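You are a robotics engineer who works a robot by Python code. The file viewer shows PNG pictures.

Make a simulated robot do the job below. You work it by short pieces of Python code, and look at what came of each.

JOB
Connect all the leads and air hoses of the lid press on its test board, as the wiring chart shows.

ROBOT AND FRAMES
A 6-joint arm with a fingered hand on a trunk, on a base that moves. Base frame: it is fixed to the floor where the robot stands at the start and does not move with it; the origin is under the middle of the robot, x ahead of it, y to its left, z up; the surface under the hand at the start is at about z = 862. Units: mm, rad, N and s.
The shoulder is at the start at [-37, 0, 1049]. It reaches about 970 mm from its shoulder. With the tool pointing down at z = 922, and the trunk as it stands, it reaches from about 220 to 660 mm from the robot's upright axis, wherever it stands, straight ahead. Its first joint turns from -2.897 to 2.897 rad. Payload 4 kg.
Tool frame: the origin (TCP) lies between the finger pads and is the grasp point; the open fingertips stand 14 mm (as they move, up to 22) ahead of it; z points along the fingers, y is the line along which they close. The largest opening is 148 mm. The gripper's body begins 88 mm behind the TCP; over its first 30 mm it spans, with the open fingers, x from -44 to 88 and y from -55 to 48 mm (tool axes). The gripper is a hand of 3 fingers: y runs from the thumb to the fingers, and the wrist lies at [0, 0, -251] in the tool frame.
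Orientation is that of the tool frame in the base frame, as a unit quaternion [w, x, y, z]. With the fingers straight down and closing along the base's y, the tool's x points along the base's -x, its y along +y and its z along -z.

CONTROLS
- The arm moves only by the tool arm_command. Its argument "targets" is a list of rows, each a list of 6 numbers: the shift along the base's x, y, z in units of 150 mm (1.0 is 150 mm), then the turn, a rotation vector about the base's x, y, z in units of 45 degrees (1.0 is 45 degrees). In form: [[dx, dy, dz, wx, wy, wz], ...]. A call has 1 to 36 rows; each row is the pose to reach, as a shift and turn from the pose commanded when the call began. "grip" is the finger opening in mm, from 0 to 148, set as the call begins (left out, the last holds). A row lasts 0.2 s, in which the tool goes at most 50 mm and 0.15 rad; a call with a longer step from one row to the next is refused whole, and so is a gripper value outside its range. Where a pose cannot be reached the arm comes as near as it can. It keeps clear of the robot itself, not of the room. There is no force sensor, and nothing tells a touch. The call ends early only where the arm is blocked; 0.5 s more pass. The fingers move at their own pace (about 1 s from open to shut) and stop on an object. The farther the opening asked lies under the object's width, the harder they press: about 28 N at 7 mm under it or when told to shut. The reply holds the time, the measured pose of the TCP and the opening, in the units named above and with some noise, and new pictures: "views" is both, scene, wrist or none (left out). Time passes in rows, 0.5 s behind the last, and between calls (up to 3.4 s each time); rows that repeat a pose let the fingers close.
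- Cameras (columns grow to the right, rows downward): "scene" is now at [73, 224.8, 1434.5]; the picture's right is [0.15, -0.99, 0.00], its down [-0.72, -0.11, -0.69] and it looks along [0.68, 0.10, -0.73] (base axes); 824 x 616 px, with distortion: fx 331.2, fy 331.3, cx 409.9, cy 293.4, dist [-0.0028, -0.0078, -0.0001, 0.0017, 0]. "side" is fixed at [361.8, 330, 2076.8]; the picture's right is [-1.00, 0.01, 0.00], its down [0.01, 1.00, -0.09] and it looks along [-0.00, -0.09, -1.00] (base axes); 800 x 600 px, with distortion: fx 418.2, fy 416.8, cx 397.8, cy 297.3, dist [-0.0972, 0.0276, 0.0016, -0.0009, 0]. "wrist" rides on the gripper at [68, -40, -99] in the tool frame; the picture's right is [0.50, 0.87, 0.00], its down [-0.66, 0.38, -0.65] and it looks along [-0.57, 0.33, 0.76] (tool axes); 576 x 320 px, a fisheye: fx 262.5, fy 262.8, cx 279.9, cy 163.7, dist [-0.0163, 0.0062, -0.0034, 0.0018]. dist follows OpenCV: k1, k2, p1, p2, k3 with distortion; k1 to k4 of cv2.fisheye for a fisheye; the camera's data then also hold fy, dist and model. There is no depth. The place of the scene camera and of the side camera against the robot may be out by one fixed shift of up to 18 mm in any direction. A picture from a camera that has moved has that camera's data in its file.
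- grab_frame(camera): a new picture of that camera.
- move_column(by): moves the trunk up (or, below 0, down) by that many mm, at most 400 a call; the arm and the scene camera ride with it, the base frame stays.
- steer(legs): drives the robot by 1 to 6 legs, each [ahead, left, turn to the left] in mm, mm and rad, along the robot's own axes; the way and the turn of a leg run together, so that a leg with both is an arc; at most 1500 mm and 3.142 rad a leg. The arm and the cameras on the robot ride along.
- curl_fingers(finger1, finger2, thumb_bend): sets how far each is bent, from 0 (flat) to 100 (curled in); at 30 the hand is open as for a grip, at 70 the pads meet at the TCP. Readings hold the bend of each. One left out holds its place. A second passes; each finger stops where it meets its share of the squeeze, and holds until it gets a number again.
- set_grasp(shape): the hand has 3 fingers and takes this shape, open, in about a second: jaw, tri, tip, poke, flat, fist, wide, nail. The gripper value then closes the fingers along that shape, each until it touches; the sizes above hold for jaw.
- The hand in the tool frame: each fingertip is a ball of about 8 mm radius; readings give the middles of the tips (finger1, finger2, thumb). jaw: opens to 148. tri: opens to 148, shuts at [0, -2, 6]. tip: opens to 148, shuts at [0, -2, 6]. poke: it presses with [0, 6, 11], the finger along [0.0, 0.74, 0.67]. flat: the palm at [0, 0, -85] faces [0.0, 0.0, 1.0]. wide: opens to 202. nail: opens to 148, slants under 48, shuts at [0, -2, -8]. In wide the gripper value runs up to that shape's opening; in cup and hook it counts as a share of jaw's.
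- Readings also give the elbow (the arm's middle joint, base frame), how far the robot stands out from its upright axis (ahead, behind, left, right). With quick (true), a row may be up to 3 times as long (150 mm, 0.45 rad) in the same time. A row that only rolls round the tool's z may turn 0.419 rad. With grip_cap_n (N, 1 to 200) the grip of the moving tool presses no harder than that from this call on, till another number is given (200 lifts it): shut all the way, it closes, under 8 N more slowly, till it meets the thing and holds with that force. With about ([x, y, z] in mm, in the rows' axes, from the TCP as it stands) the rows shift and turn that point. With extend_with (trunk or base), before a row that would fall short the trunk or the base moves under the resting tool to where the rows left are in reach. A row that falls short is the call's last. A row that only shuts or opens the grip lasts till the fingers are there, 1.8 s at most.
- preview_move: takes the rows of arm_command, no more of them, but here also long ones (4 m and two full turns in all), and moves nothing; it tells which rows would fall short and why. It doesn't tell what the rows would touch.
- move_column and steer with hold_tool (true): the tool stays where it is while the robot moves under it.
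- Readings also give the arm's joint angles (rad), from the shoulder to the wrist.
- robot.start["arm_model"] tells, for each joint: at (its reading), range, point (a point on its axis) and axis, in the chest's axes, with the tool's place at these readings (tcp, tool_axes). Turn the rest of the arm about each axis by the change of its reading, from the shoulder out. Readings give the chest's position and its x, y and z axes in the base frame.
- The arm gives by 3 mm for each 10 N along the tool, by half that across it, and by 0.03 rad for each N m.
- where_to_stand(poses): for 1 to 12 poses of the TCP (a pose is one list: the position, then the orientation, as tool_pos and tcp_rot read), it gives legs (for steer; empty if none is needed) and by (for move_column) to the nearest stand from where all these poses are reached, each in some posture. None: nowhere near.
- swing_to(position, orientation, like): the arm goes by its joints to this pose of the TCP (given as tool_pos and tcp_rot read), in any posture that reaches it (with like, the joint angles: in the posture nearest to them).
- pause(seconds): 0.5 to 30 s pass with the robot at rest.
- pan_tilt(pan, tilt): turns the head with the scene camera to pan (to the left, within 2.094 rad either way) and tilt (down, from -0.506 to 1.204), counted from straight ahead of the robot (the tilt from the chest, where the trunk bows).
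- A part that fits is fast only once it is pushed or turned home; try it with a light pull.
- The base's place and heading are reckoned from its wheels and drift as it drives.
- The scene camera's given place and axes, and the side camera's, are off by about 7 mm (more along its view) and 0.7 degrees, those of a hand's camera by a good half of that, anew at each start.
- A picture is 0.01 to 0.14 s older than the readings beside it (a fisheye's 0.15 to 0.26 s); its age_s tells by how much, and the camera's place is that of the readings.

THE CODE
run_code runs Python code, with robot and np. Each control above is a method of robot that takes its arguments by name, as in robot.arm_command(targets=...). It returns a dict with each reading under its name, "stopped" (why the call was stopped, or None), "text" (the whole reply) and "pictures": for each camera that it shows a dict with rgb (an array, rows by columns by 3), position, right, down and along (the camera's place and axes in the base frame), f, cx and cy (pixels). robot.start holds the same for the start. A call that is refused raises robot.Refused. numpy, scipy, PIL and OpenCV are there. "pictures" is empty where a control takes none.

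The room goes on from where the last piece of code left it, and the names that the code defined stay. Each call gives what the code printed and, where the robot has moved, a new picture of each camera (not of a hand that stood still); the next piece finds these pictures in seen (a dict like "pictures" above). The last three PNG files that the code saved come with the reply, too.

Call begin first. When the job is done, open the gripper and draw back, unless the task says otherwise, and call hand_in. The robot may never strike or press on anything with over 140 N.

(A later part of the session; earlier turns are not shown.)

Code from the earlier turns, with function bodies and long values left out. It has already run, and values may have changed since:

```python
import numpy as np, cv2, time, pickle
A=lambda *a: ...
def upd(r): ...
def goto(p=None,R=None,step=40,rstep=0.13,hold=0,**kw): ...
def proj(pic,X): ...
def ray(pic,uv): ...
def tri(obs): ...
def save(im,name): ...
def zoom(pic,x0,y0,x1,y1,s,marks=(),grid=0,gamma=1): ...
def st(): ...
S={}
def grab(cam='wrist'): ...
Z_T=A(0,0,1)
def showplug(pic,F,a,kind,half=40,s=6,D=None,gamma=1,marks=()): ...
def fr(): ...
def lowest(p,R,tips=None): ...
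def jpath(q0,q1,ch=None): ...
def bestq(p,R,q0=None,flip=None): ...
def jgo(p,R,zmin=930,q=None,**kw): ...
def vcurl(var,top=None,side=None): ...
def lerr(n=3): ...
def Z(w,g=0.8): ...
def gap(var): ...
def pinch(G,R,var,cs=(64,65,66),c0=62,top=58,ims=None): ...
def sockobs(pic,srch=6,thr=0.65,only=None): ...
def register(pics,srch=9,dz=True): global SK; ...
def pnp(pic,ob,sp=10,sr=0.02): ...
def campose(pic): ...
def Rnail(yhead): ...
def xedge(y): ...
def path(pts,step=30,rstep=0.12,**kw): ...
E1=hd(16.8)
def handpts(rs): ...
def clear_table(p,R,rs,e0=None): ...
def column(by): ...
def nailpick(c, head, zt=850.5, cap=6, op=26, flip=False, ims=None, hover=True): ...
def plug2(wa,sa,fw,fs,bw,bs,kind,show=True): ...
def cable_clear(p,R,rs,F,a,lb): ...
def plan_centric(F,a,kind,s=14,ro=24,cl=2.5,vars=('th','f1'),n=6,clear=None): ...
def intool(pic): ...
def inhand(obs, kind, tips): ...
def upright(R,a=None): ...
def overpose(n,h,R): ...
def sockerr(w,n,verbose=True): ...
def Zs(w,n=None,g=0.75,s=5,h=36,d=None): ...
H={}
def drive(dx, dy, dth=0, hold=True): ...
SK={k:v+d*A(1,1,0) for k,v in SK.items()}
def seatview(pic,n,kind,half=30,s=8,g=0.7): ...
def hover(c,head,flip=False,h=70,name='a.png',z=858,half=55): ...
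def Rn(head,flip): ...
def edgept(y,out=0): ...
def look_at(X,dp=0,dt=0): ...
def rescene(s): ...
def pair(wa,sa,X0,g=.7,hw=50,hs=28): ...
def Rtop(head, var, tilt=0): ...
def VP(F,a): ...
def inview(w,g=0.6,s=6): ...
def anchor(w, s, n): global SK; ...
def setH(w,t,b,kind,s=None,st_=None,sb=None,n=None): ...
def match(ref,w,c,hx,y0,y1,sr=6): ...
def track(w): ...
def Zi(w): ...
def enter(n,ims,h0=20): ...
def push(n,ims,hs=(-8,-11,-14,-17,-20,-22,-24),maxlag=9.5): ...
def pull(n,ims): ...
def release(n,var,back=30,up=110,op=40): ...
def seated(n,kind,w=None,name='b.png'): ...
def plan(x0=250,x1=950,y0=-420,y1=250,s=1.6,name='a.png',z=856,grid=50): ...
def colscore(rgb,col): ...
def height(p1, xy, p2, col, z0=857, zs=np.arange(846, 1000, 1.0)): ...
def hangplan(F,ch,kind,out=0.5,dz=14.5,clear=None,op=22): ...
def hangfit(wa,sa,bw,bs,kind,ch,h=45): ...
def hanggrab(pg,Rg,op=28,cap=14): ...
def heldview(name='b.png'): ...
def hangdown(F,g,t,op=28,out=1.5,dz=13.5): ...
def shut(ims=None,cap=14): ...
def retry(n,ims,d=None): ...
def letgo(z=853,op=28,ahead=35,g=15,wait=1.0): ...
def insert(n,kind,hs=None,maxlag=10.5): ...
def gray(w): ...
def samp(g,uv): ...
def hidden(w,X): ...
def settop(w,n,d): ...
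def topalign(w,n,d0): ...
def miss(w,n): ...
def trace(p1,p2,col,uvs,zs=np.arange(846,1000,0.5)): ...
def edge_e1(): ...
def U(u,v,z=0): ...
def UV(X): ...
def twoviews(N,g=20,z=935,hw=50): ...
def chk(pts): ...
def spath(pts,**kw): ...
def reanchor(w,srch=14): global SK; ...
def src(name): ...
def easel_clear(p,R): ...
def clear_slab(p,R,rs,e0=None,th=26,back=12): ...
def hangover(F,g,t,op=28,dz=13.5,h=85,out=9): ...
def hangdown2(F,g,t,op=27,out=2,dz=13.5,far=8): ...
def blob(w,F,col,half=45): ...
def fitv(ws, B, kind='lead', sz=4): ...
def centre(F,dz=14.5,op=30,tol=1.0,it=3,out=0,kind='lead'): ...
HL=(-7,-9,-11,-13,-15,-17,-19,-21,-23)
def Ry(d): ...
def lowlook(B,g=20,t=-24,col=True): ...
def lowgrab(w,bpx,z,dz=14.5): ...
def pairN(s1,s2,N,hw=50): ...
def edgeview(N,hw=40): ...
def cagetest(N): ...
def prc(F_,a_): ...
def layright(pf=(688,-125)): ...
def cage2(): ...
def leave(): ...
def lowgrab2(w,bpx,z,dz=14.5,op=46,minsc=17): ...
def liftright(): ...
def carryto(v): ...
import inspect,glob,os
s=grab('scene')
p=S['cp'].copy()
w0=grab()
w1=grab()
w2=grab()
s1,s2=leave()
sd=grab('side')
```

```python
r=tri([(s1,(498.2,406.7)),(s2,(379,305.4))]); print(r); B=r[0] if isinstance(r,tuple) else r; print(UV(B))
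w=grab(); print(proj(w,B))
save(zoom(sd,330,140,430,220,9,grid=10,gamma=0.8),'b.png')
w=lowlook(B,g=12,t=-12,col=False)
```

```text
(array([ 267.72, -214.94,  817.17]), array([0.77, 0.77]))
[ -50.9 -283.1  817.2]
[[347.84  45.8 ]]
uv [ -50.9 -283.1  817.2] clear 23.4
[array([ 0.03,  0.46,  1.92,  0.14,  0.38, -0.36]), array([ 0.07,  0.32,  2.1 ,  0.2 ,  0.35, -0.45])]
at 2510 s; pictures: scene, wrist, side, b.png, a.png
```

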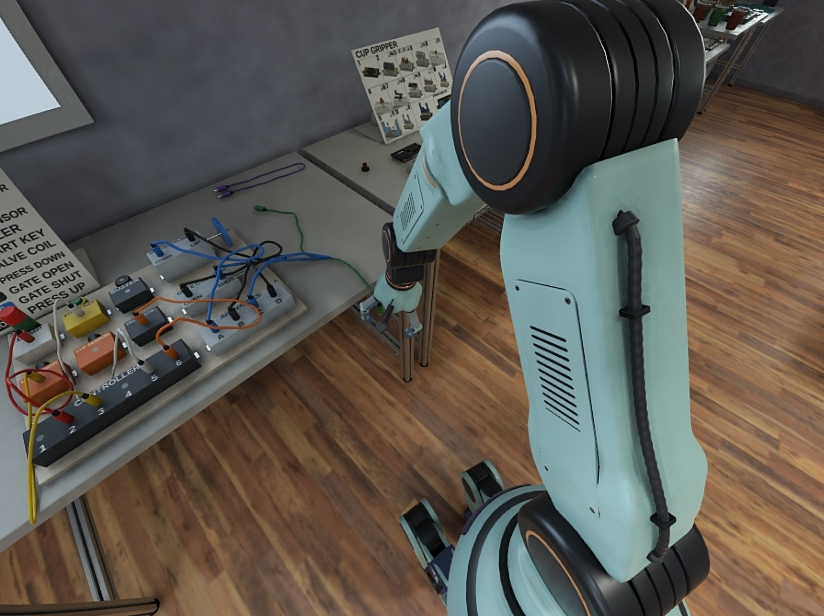

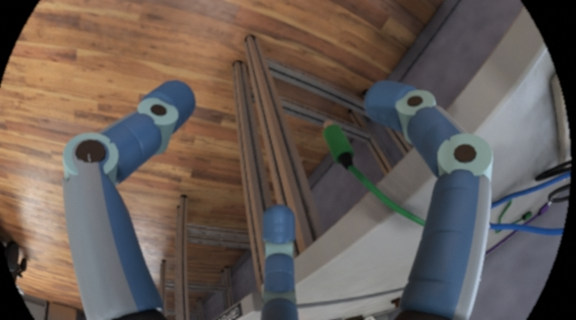

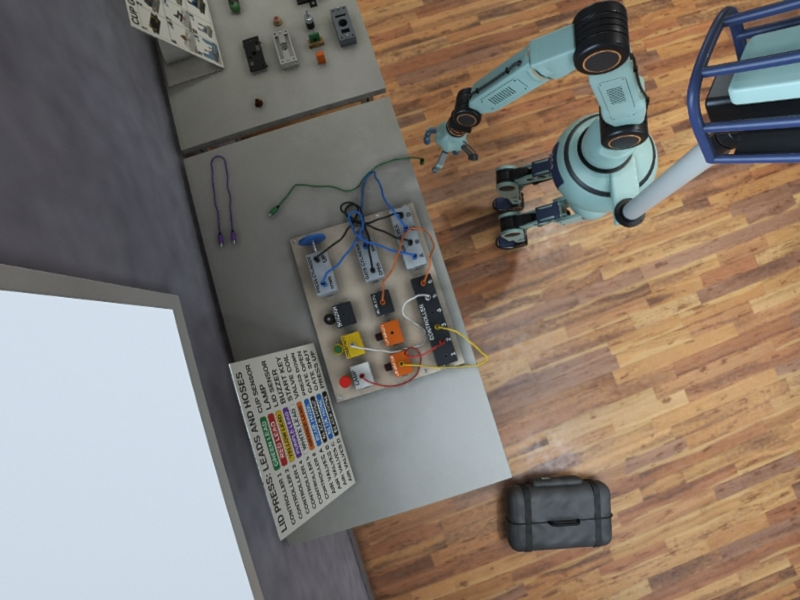

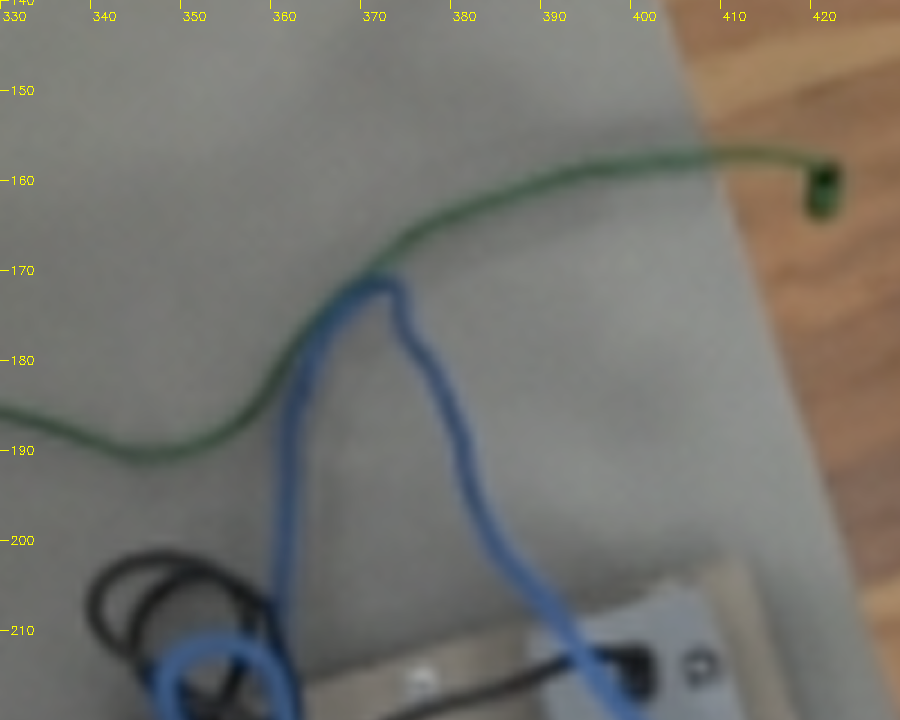

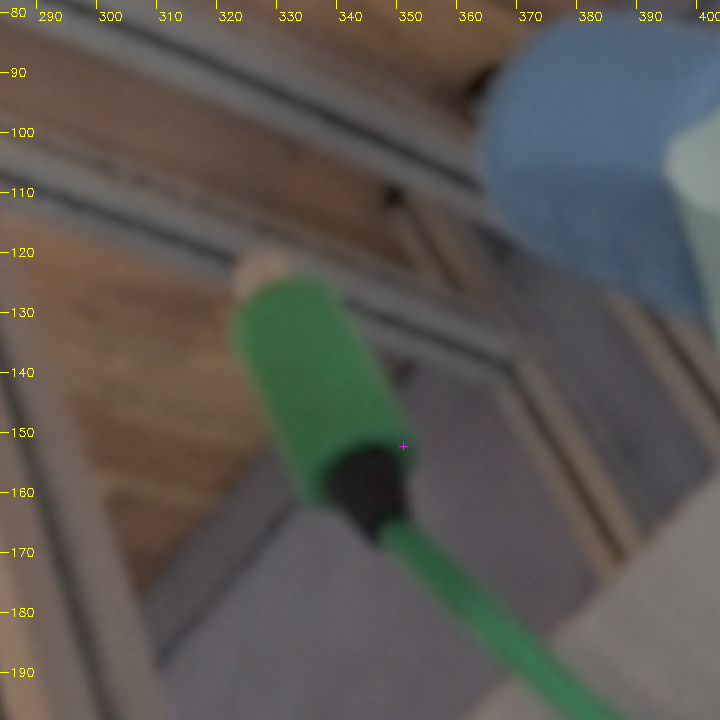

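```python
F=lowgrab2(w,(343.7,155.8),815,op=32); print(S['p']-S['cp'])
```

```text
[ 270.42 -221.31  788.4 ] 23 [ -50.2 -290.   788.4]
clear 21.9
30 [ 270.29 -221.54  789.09] 26 tool [ 3.54 29.38 11.06]
12 [ 268.11 -221.61  792.16] 21 tool [ 1.19 11.94  5.59]
4 [ 271.31 -224.9   785.53] 26 tool [-3.01  4.37 13.59]
doubtful fit
[-0.83 -1.22  0.22]
at 2515 s; pictures: scene, wrist, side, a.png
```

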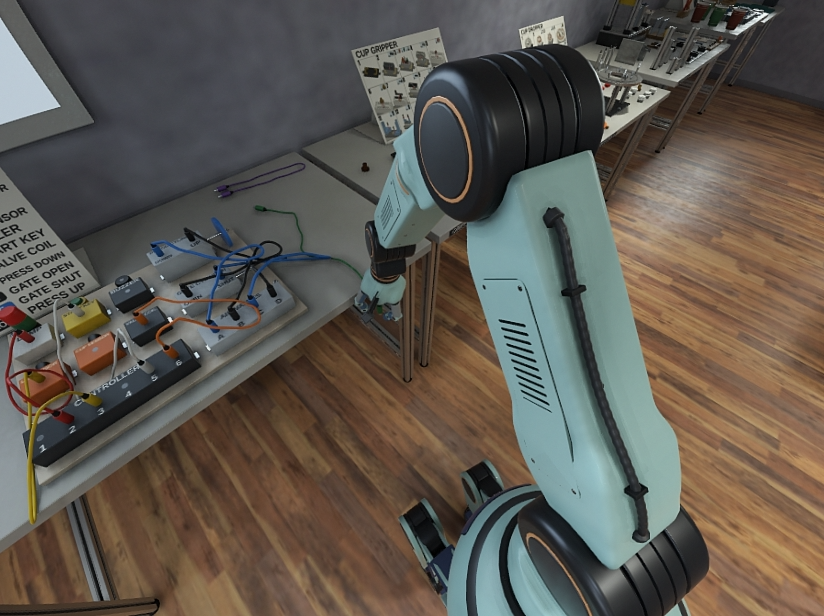

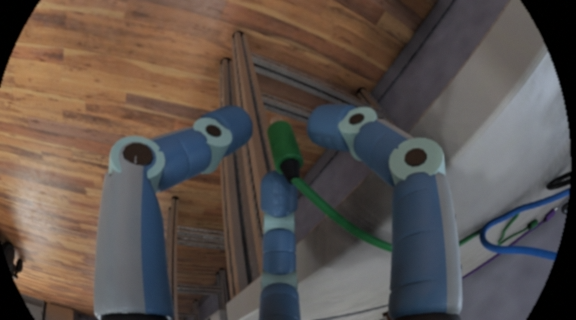

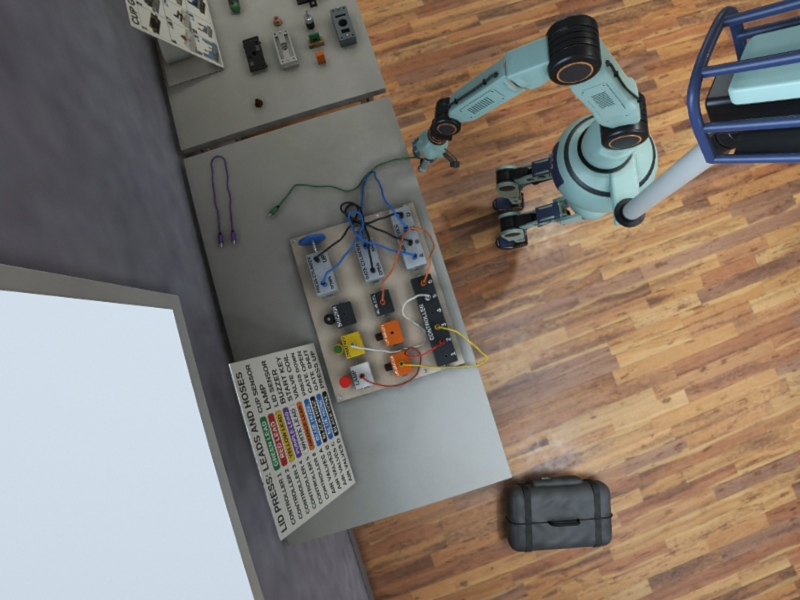

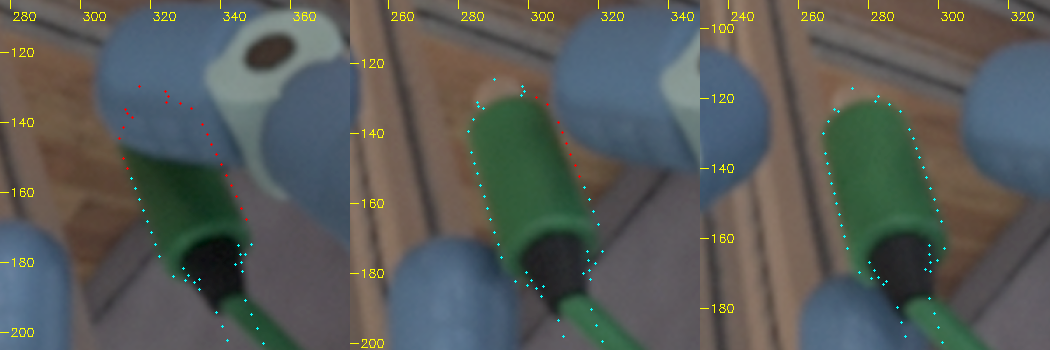

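```python
wa=grab(); p=S['cp'].copy(); goto(p-7*E1,step=4,hold=3); wb=grab()
goto(p-9*E1+A(0,0,22),step=8,hold=3); wc=grab()
for ws in ([wa],[wb],[wc],[wa,wb],[wb,wc],[w],[w,wb,wc]):
    F1,a,sc=fitv(ws,A(270,-223,813),sz=5); print(len(ws),F1,round(sc))
save(np.hstack([showplug(w_,F1,a,'lead',half=50,s=3.5,gamma=0.7) for w_ in (w,wa,wb,wc)]),'a.png')
```

```text
1 [ 271.   -224.68  786.01] 27
1 [ 272.36 -223.53  783.6 ] 19
1 [ 275.33 -224.67  782.59] 22
2 [ 270.62 -224.5   786.31] 36
2 [ 272.73 -223.33  786.18] 39
1 [ 270.27 -221.25  788.41] 23
3 [ 269.29 -220.87  790.41] 64
at 2517 s; pictures: scene, wrist, side, a.png
```

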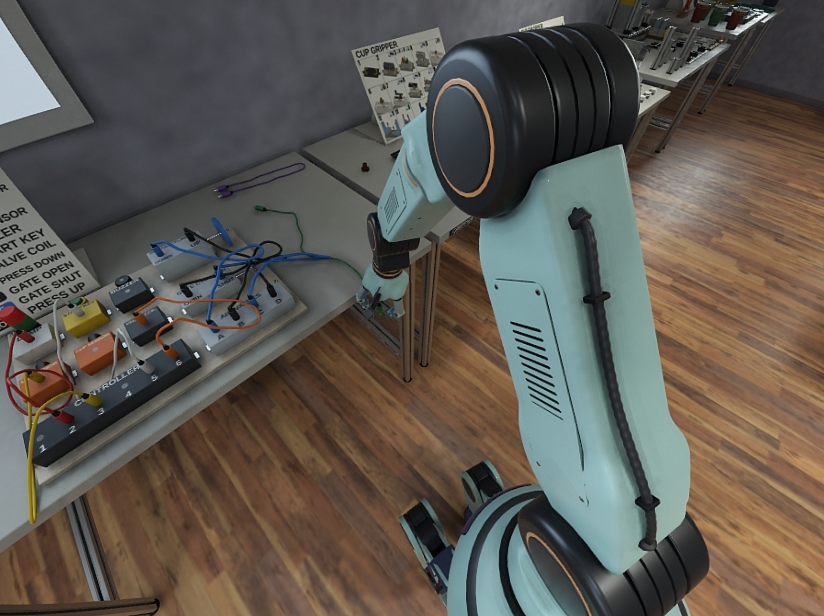

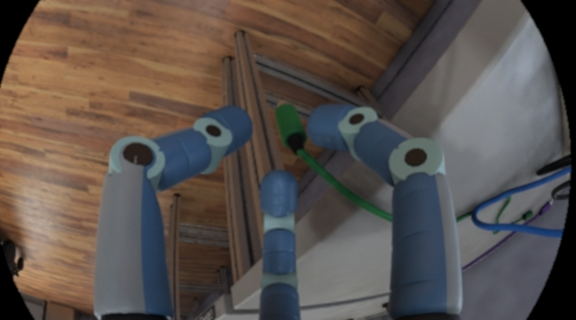

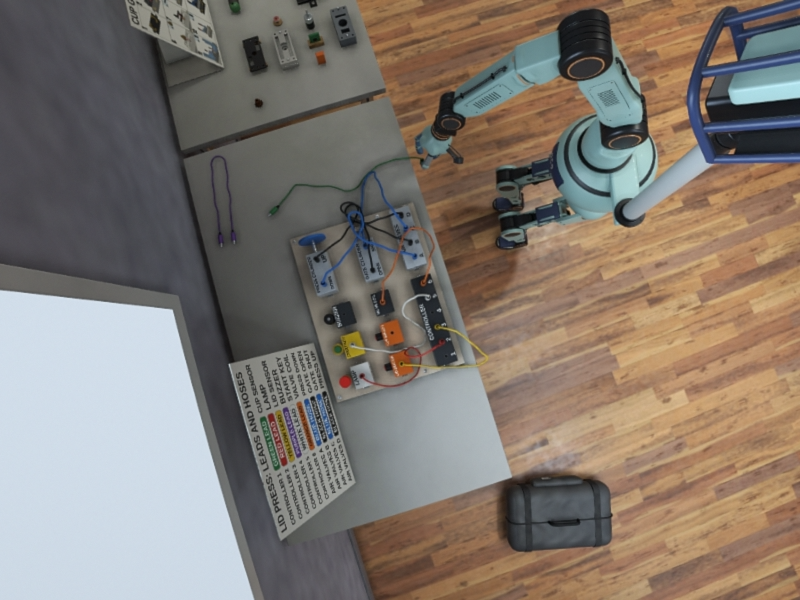

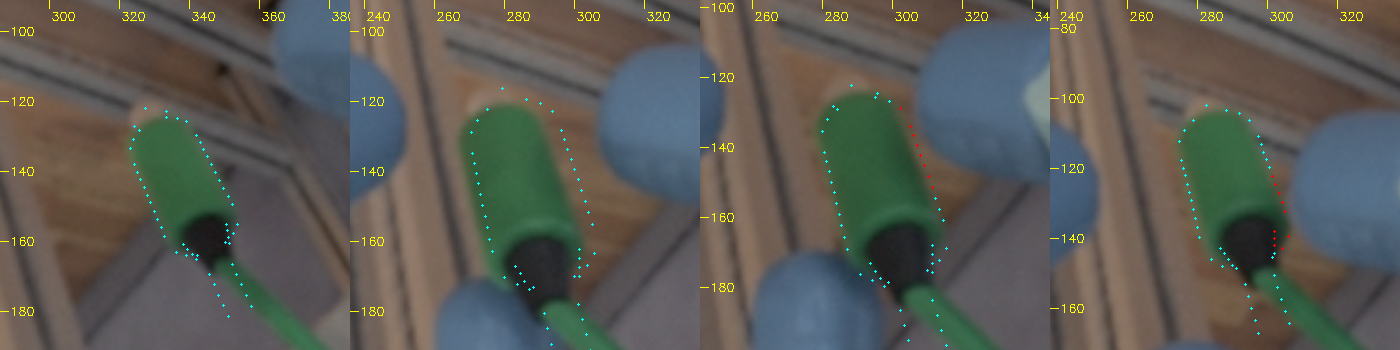

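```python
F=A(270.6,-223,787.3)
for o in (6,0,0):
    d=F+A(0,0,14.5)-(S['p']+S['R']@(6*Z_T))-o*E1; goto(S['cp']+d,step=5,hold=3); print(d,S['p']-S['cp'])
w=grab(); F1,a,sc=fitv([w],F+A(0,0,25),sz=4); print(F1,sc,'tool',S['R'].T@(F1+A(0,0,14.5)-S['p']))
if np.linalg.norm(F1-F)<4.5: goto(grip=26,hold=3); r_=shut([Z(grab(),0.6)]); print('r',r_)
```

```text
[  7.62  -1.01 -26.23] [-1.14  0.2  -0.45]
[6.97 2.42 0.17] [-0.9  -0.33 -0.21]
[-0.23  0.52 -0.23] [-0.67 -0.85  0.12]
[ 272.37 -224.03  784.26] 19.989553 tool [-0.83  0.65  9.59]
r [15.26 11.59 13.  ] z [5.8 5.5 5.2] bend [67.0, 68.0, 68.0] world z [804.18 803.92 800.18]
r [12.77 10.61 11.6 ] z [6.6 6.6 6.2] bend [67.0, 69.0, 68.0] world z [803.04 802.51 799.49]
r 11.659933333333333
at 2525 s; pictures: scene, wrist, side, b.png
```

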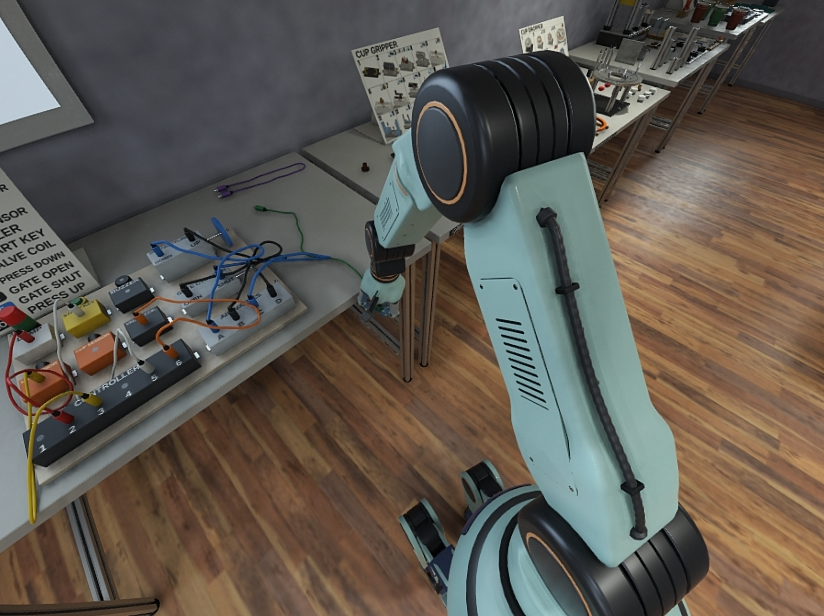

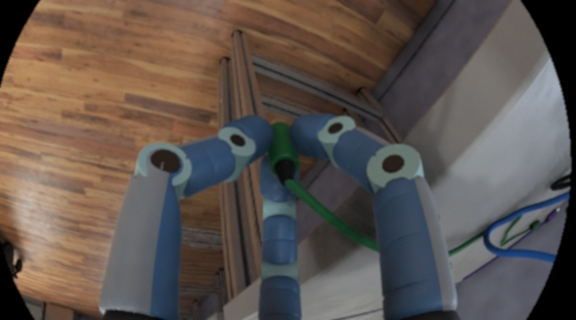

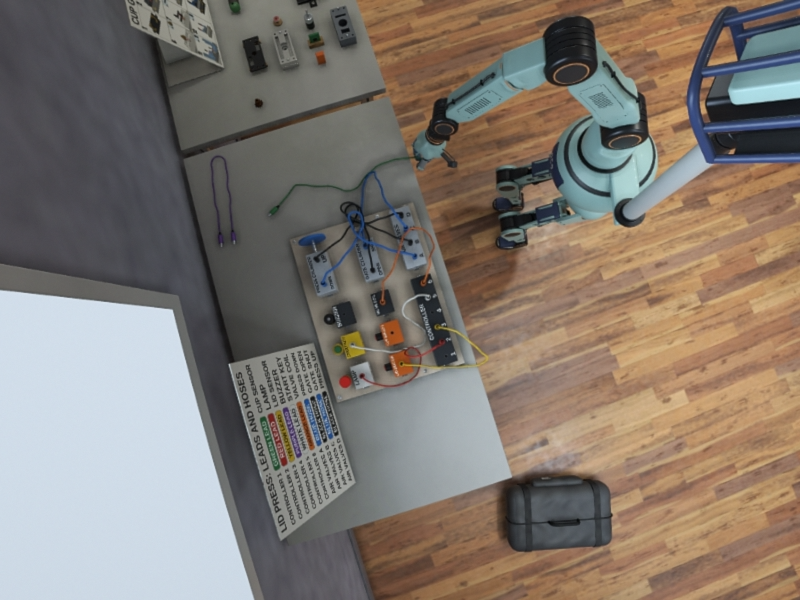

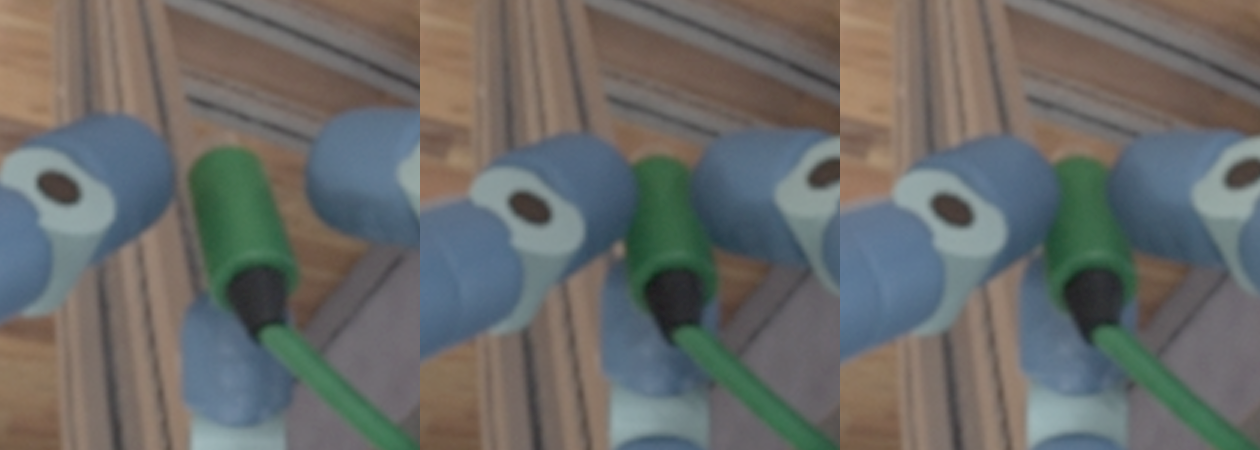

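```python
R=S['cR'].copy(); p=S['cp'].copy()
spath([(p-6*E1+A(0,-6,30),R),(p+A(0,-30,100),R),(A(310,-255,1020),Rtop(10,'th',-10))],step=14)
b=S['r']['robot x, y, heading']; drive(-68-b[0],-172-b[1])
spath([(A(440,-220,1190),Rtop(10,'th',-18))],step=16); goto(hold=2)
sd=grab('side'); save(zoom(sd,240,100,440,260,4.5,grid=20,gamma=0.8),'a.png')
```

```text
[-63.5, -174.6, 0.01] [311.4, -254.1, 1018.6] [0.279, -0.093, 0.0, 2.053, 0.169, 0.859, -0.543]
at 2537 s; pictures: scene, wrist, side, a.png
```

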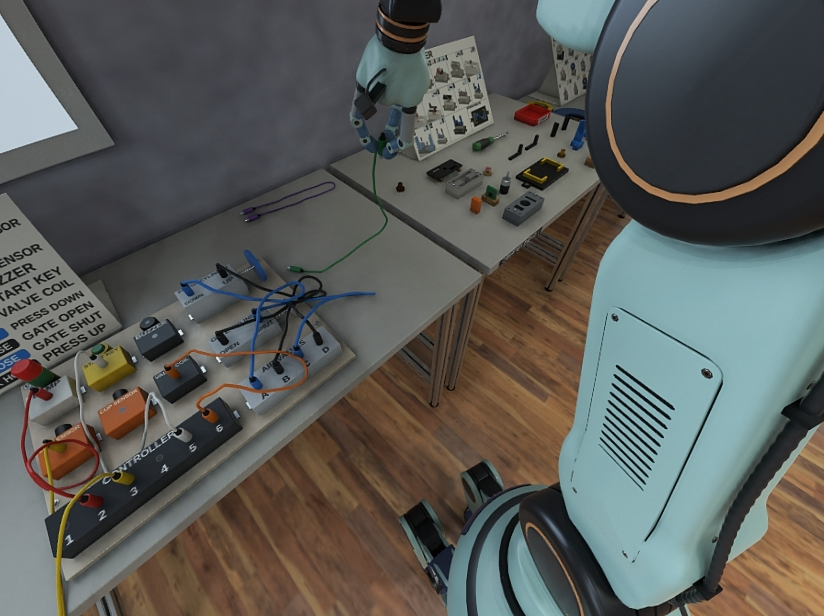

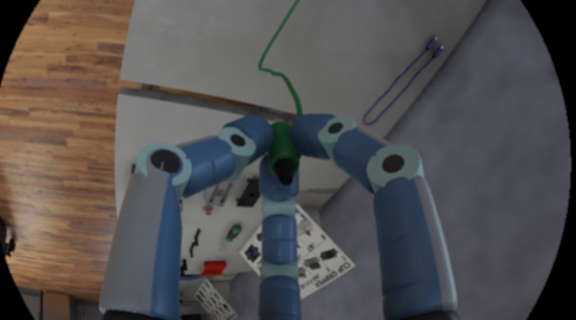

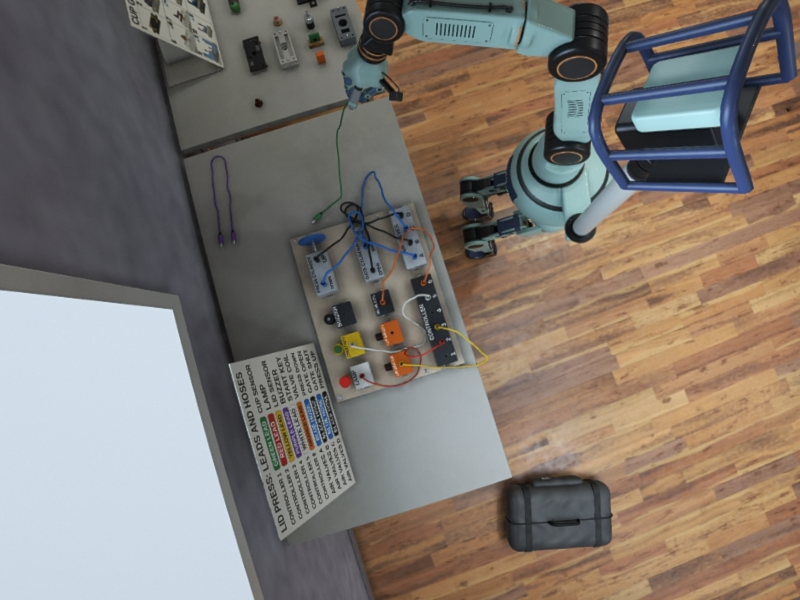

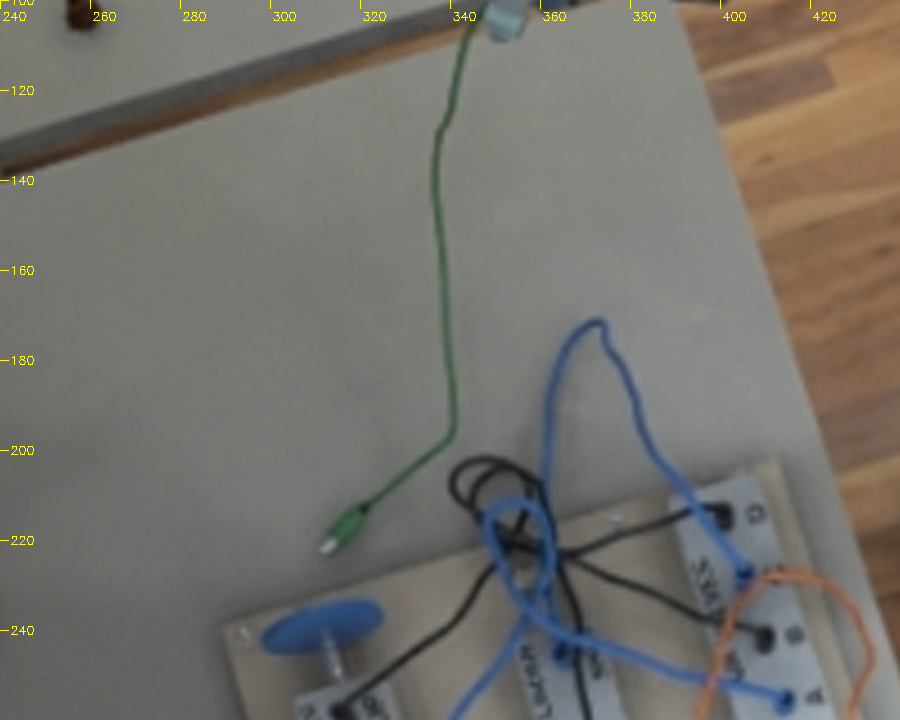

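```python
b=S['r']['robot x, y, heading']; drive(70-b[0],-150-b[1],hold=False)
R=Rtop(10,'th',-28)
spath([(A(580,-170,1290),Rtop(10,'th',-25)),(A(550,-170,1375),R),(A(510,-180,1415),R)],step=12); goto(hold=3); fr()
s=grab('scene'); sd=grab('side'); save(zoom(sd,240,40,440,260,4,grid=20,gamma=0.8),'a.png')
```

```text
[68.6, -148.2, 0.009] [572.5, -194.7, 1189.0] [0.164, 0.056, 0.0, 1.375, 0.136, 1.239, -0.351]
r [13.82 10.61 11.6 ] z [6.3 6.6 6.2] bend [67.0, 69.0, 68.0] world z [1414.4  1412.67 1405.38]
at 2545 s; pictures: scene, wrist, side, a.png
```

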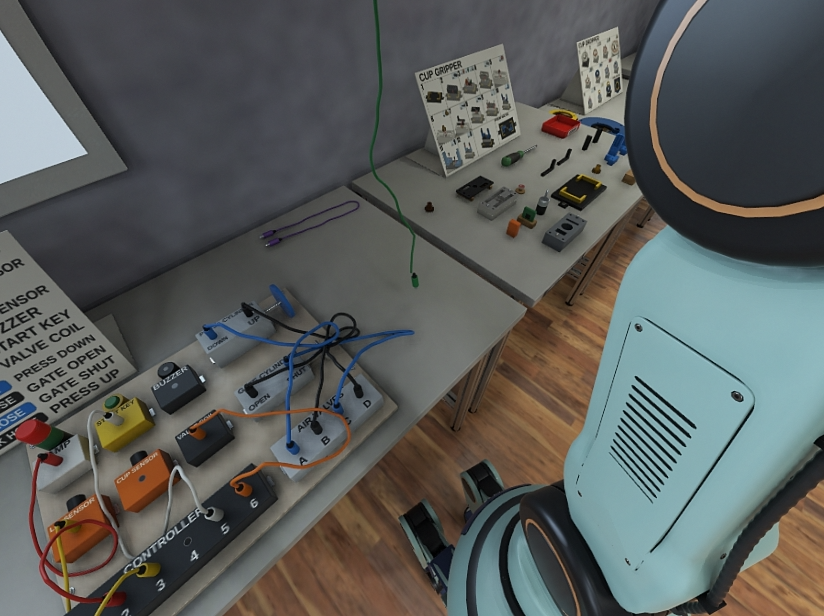

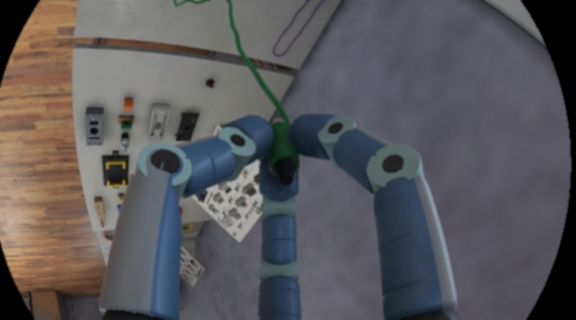

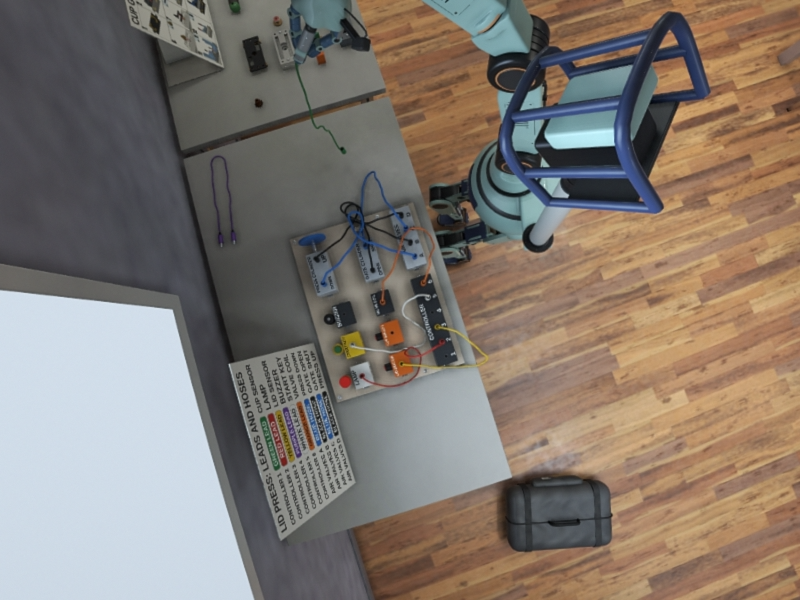

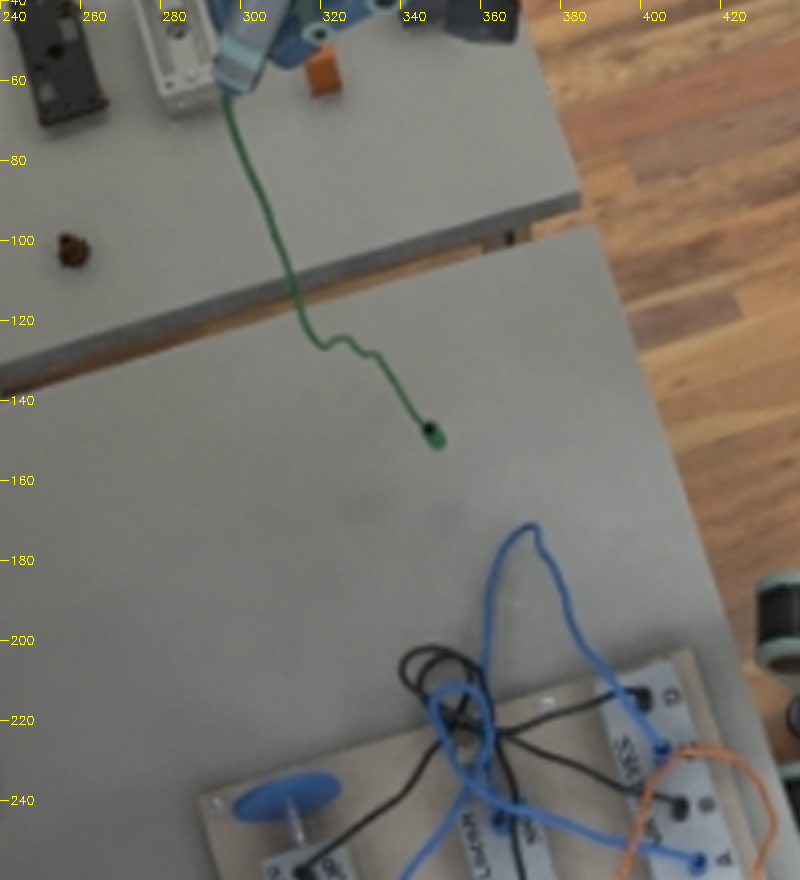

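```python
print(UV(SK['CUP']),UV(SK['C4']),UV(SK['C3']))
v=178; carryto(v)
spath([(U(-75,v,1250),Rtop(10,'th',-20)),(U(-70,v,1150),Rtop(-20,'th',-8))],step=14); goto(hold=3)
print(S['r']['robot x, y, heading'],S['r']['joint angles'])
```

```text
[212.5 192.9 892.4] [ 87.3 173.7 897.3] [ 88.  216.7 897.2]
[41.9, -212.6, 0.01] [487.3, -244.4, 1417.2] [0.215, 0.002, 0.0, 0.785, 0.206, 1.712, -0.291]
[-202.7, -212.3, -0.001] [237.8, -247.7, 1416.7] [0.215, 0.002, 0.0, 0.785, 0.206, 1.712, -0.291]
[ -89.  -305.9 1416.7]
[-243.5, 222.9, -0.003] [106.6, 206.7, 1416.9] [0.209, -0.279, 0.0, 1.121, 0.202, 1.658, -0.298]
[ -83.3  167.1 1416.9]
[-243.5, 223.1, -0.003] [-0.033, -0.234, 0.0, 1.812, -0.058, 1.253, 0.398]
at 2565 s; pictures: scene, wrist, side
```

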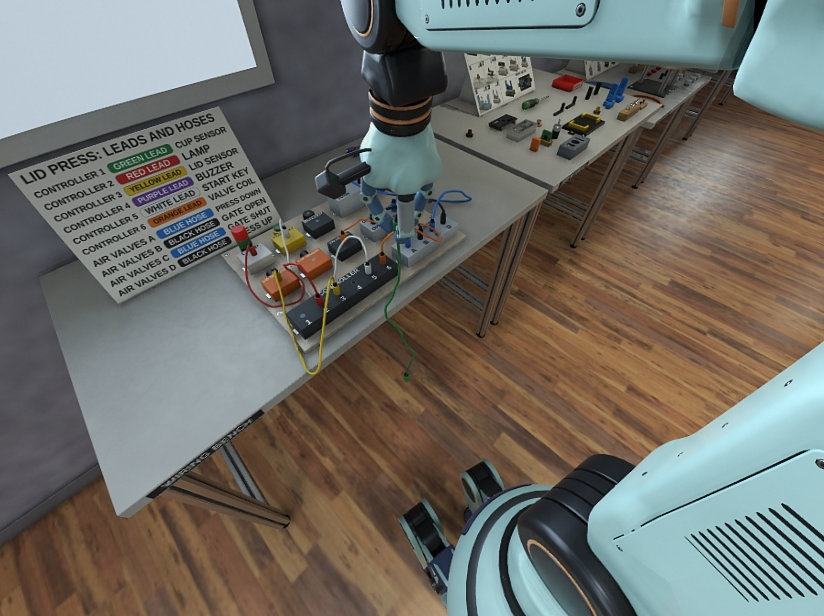

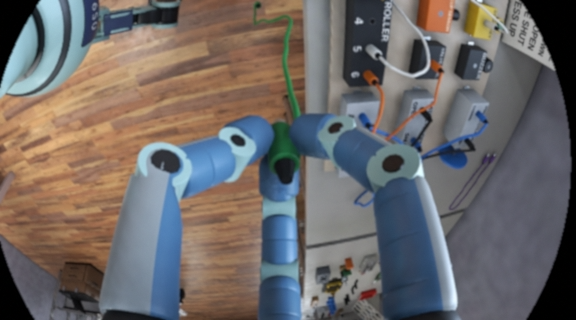

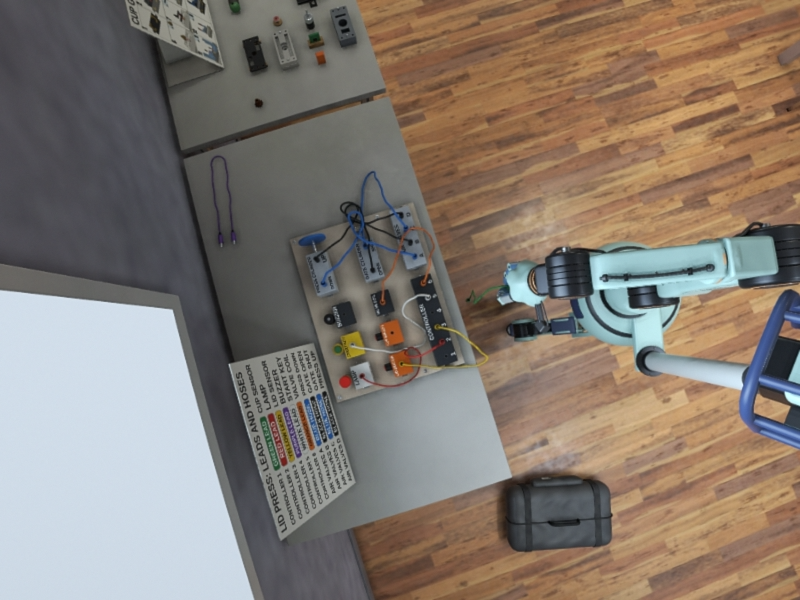

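```python
spath([(U(-40,182,1140),Rtop(-80,'th',-3)),(U(10,188,1125),Rtop(-140,'th',-2)),(U(110,190,1090),Rtop(-140,'th',-2))],step=14)
b=S['r']['robot x, y, heading']; drive(-110-b[0],262-b[1])
n='CUP'; spath([(U(190,192,1040),Rtop(-140,'th',-2)),(SK[n]+A(0,0,105),Rtop(-140,'th',-2))],step=12); goto(hold=3); fr()
w,s=heldview('a.png'); print(S['r']['joint angles'])
```

```text
[-114.8, 264.5, 0.001] [284.8, 285.1, 1090.3] [-0.077, -0.012, 0.0, 1.716, -0.035, 1.283, 2.529]
r [13.82 10.13 11.6 ] z [6.3 5.2 6.2] bend [67.0, 70.0, 68.0] world z [990.19 991.15 989.6 ]
[-0.124, 0.318, 0.0, 1.51, -0.044, 1.166, 2.585]
at 2580 s; pictures: scene, wrist, side, a.png
```

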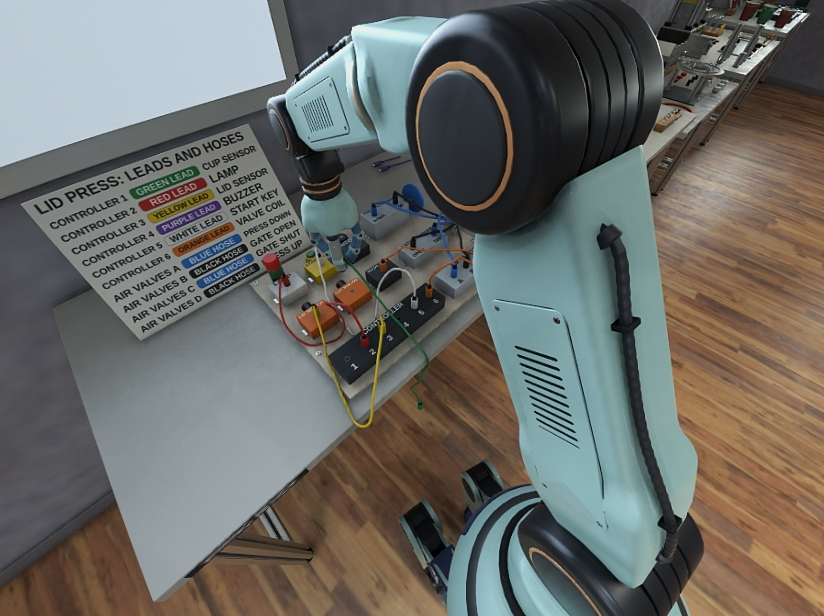

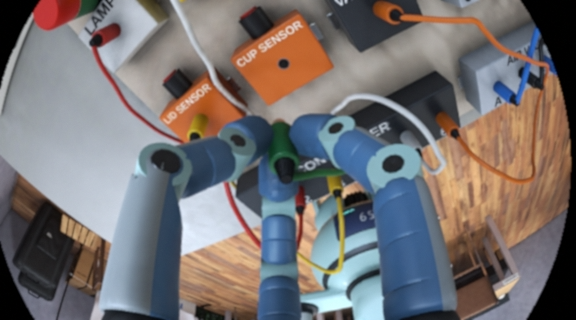

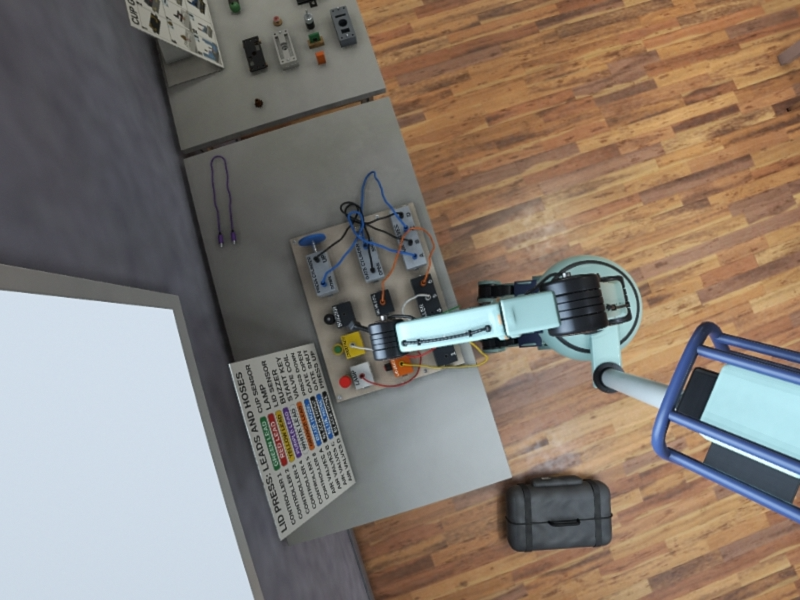

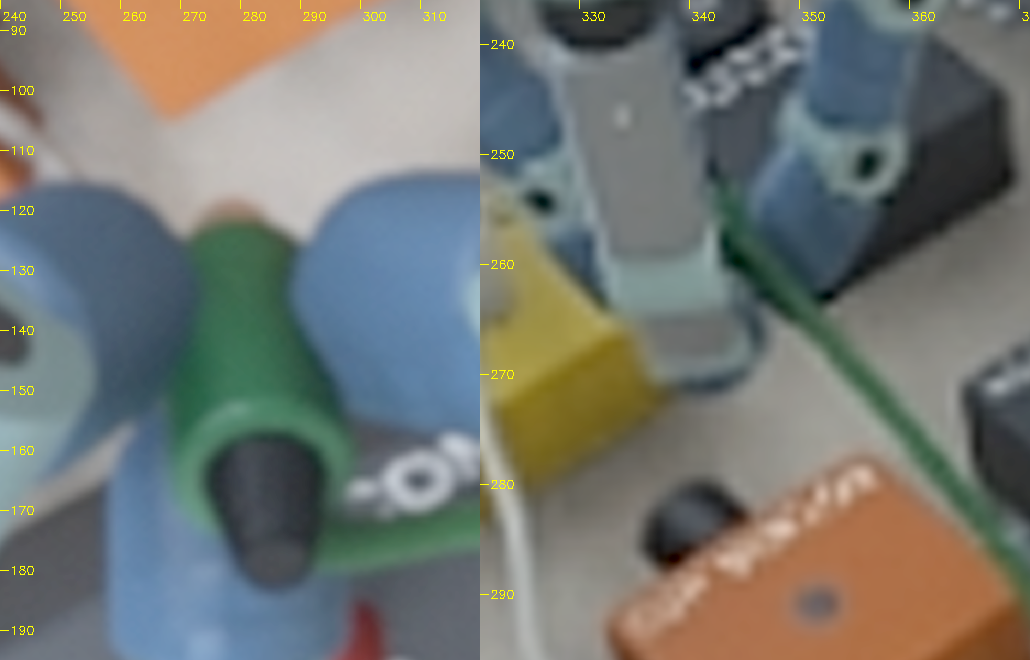

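```python
reanchor(w); H.pop('top',None); H.pop('d',None)
setH(w,(279.2,125.3),(283.8,163.8),'lead'); print(H['T'],H['a'],S['R']@H['a'])
if H['a'][2]>0.95: ok=insert('CUP','lead',HL,8.5)
```

```text
reanchor ['CUP'] [ 4.99 -7.57  0.  ]
tip [-0.01 -0.41 27.88] back [ 1.51  1.16 -5.25] axis [-0.05 -0.05  1.  ] tilt 3.8 cost 0.1 sd [1.01 0.65 1.76]
[-0.19 -0.59 31.67] [-0.05 -0.05  1.  ] [-0.02  0.04 -1.  ]
track [0.25 0.  ] 0.96 [ 0.   -0.25] 0.99
miss [  0.38  -1.26 -19.92]
track [ 0.   -0.25] 0.94 [ 0.   -0.25] 0.99
miss [ -0.07   0.47 -10.79]
miss [ 1.07 -0.31 -5.13]
at -5: miss [-0.11  0.61  5.39] lag -0.4 back moved [ 0.   -0.25] 0.98
-7 lag 2.1 hand depth 5.2 slip [0.75 0.25] 0.98
-9 lag 4.0 hand depth 5.4 slip [1.   0.75] 0.98
-11 lag 5.6 hand depth 5.8 slip [1.   1.25] 0.98
-13 lag 8.0 hand depth 5.5 slip [1.   1.75] 0.98
-15 lag 9.5 hand depth 5.9 slip [1.25 2.75] 0.98
pull 0.5 lag 0.1 hand depth 5.6
pull 3.0 lag -0.0 hand depth 3.3
pull 0.5 lag -0.1 hand depth 5.8
True
at 2593 s; pictures: scene, wrist, side, a.png
```

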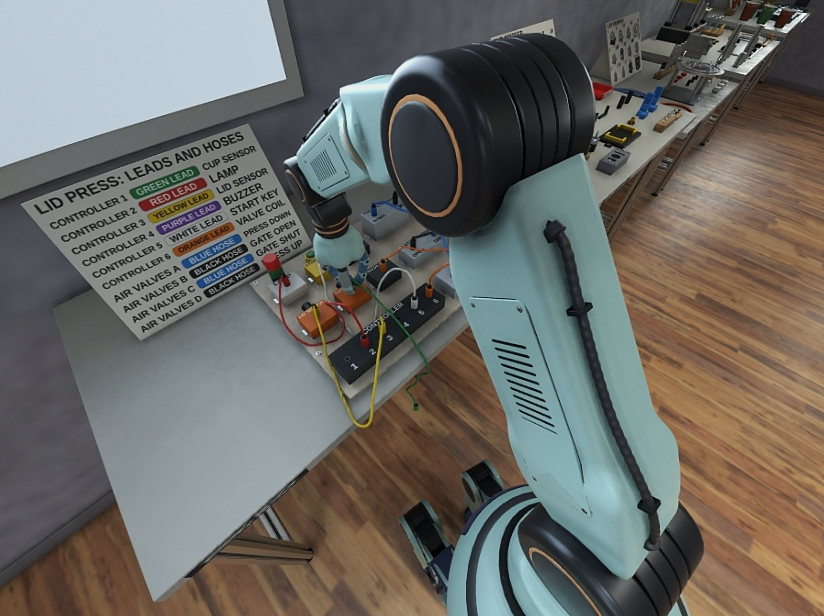

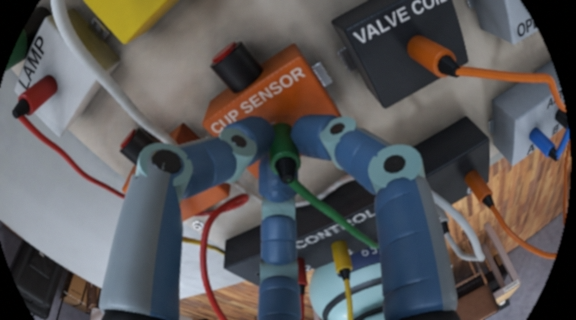

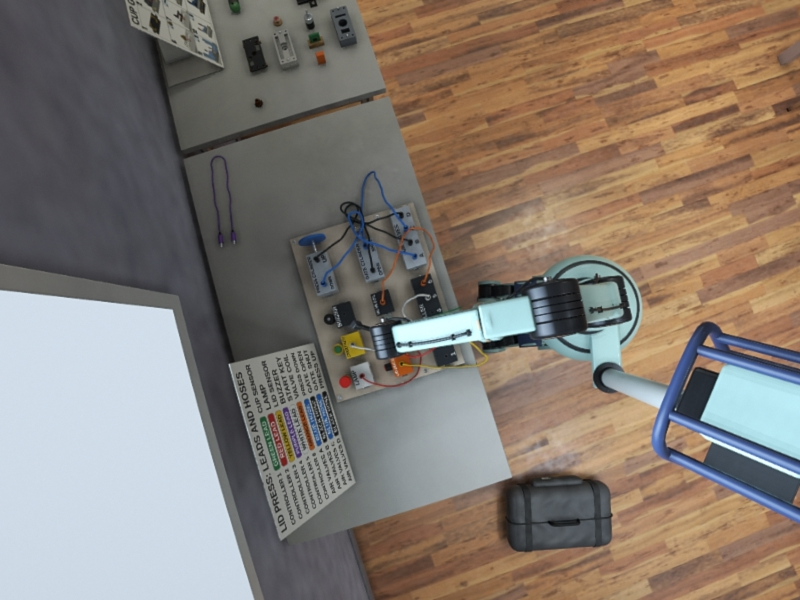

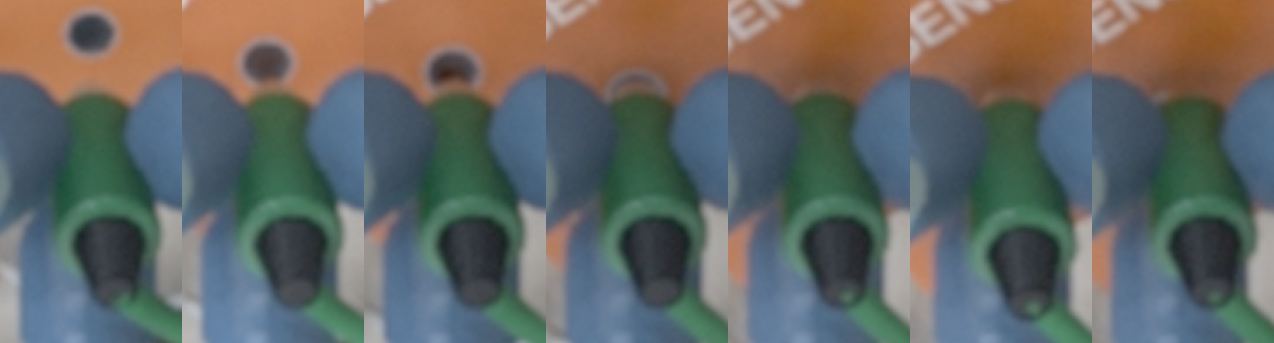

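```python
r=src('retry'); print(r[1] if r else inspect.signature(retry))
print(H['xy'],H['z0'],S['cp'],S['p'])
ws=[]
for h in (-3,0,3,6):
    goto([*H['xy'],H['z0']+h],step=3,hold=2); w=grab(); ws.append(w); print(h,miss(w,'CUP'))
save(np.hstack([zoom(w_,255,95,305,145,7,grid=10,gamma=0.8) for w_ in ws]),'a.png'); fr()
s=grab('scene'); save(zoom(s,330,265,380,310,16,grid=10,gamma=0.8),'b.png')
```

```text
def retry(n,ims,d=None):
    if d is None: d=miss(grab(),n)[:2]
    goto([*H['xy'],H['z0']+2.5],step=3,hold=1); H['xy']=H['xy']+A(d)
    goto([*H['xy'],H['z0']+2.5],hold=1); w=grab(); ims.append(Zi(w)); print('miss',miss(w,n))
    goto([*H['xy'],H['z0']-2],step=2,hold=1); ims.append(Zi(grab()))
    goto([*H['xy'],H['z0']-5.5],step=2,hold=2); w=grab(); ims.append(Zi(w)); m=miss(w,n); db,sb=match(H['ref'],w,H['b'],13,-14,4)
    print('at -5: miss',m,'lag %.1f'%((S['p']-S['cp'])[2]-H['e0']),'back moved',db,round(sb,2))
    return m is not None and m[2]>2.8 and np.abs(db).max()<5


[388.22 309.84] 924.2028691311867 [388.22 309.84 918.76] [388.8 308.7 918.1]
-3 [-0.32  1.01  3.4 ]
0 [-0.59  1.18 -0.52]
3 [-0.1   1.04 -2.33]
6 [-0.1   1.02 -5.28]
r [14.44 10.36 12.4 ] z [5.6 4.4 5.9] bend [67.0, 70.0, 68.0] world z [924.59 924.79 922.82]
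at 2596 s; pictures: scene, wrist, side, a.png, b.png
```

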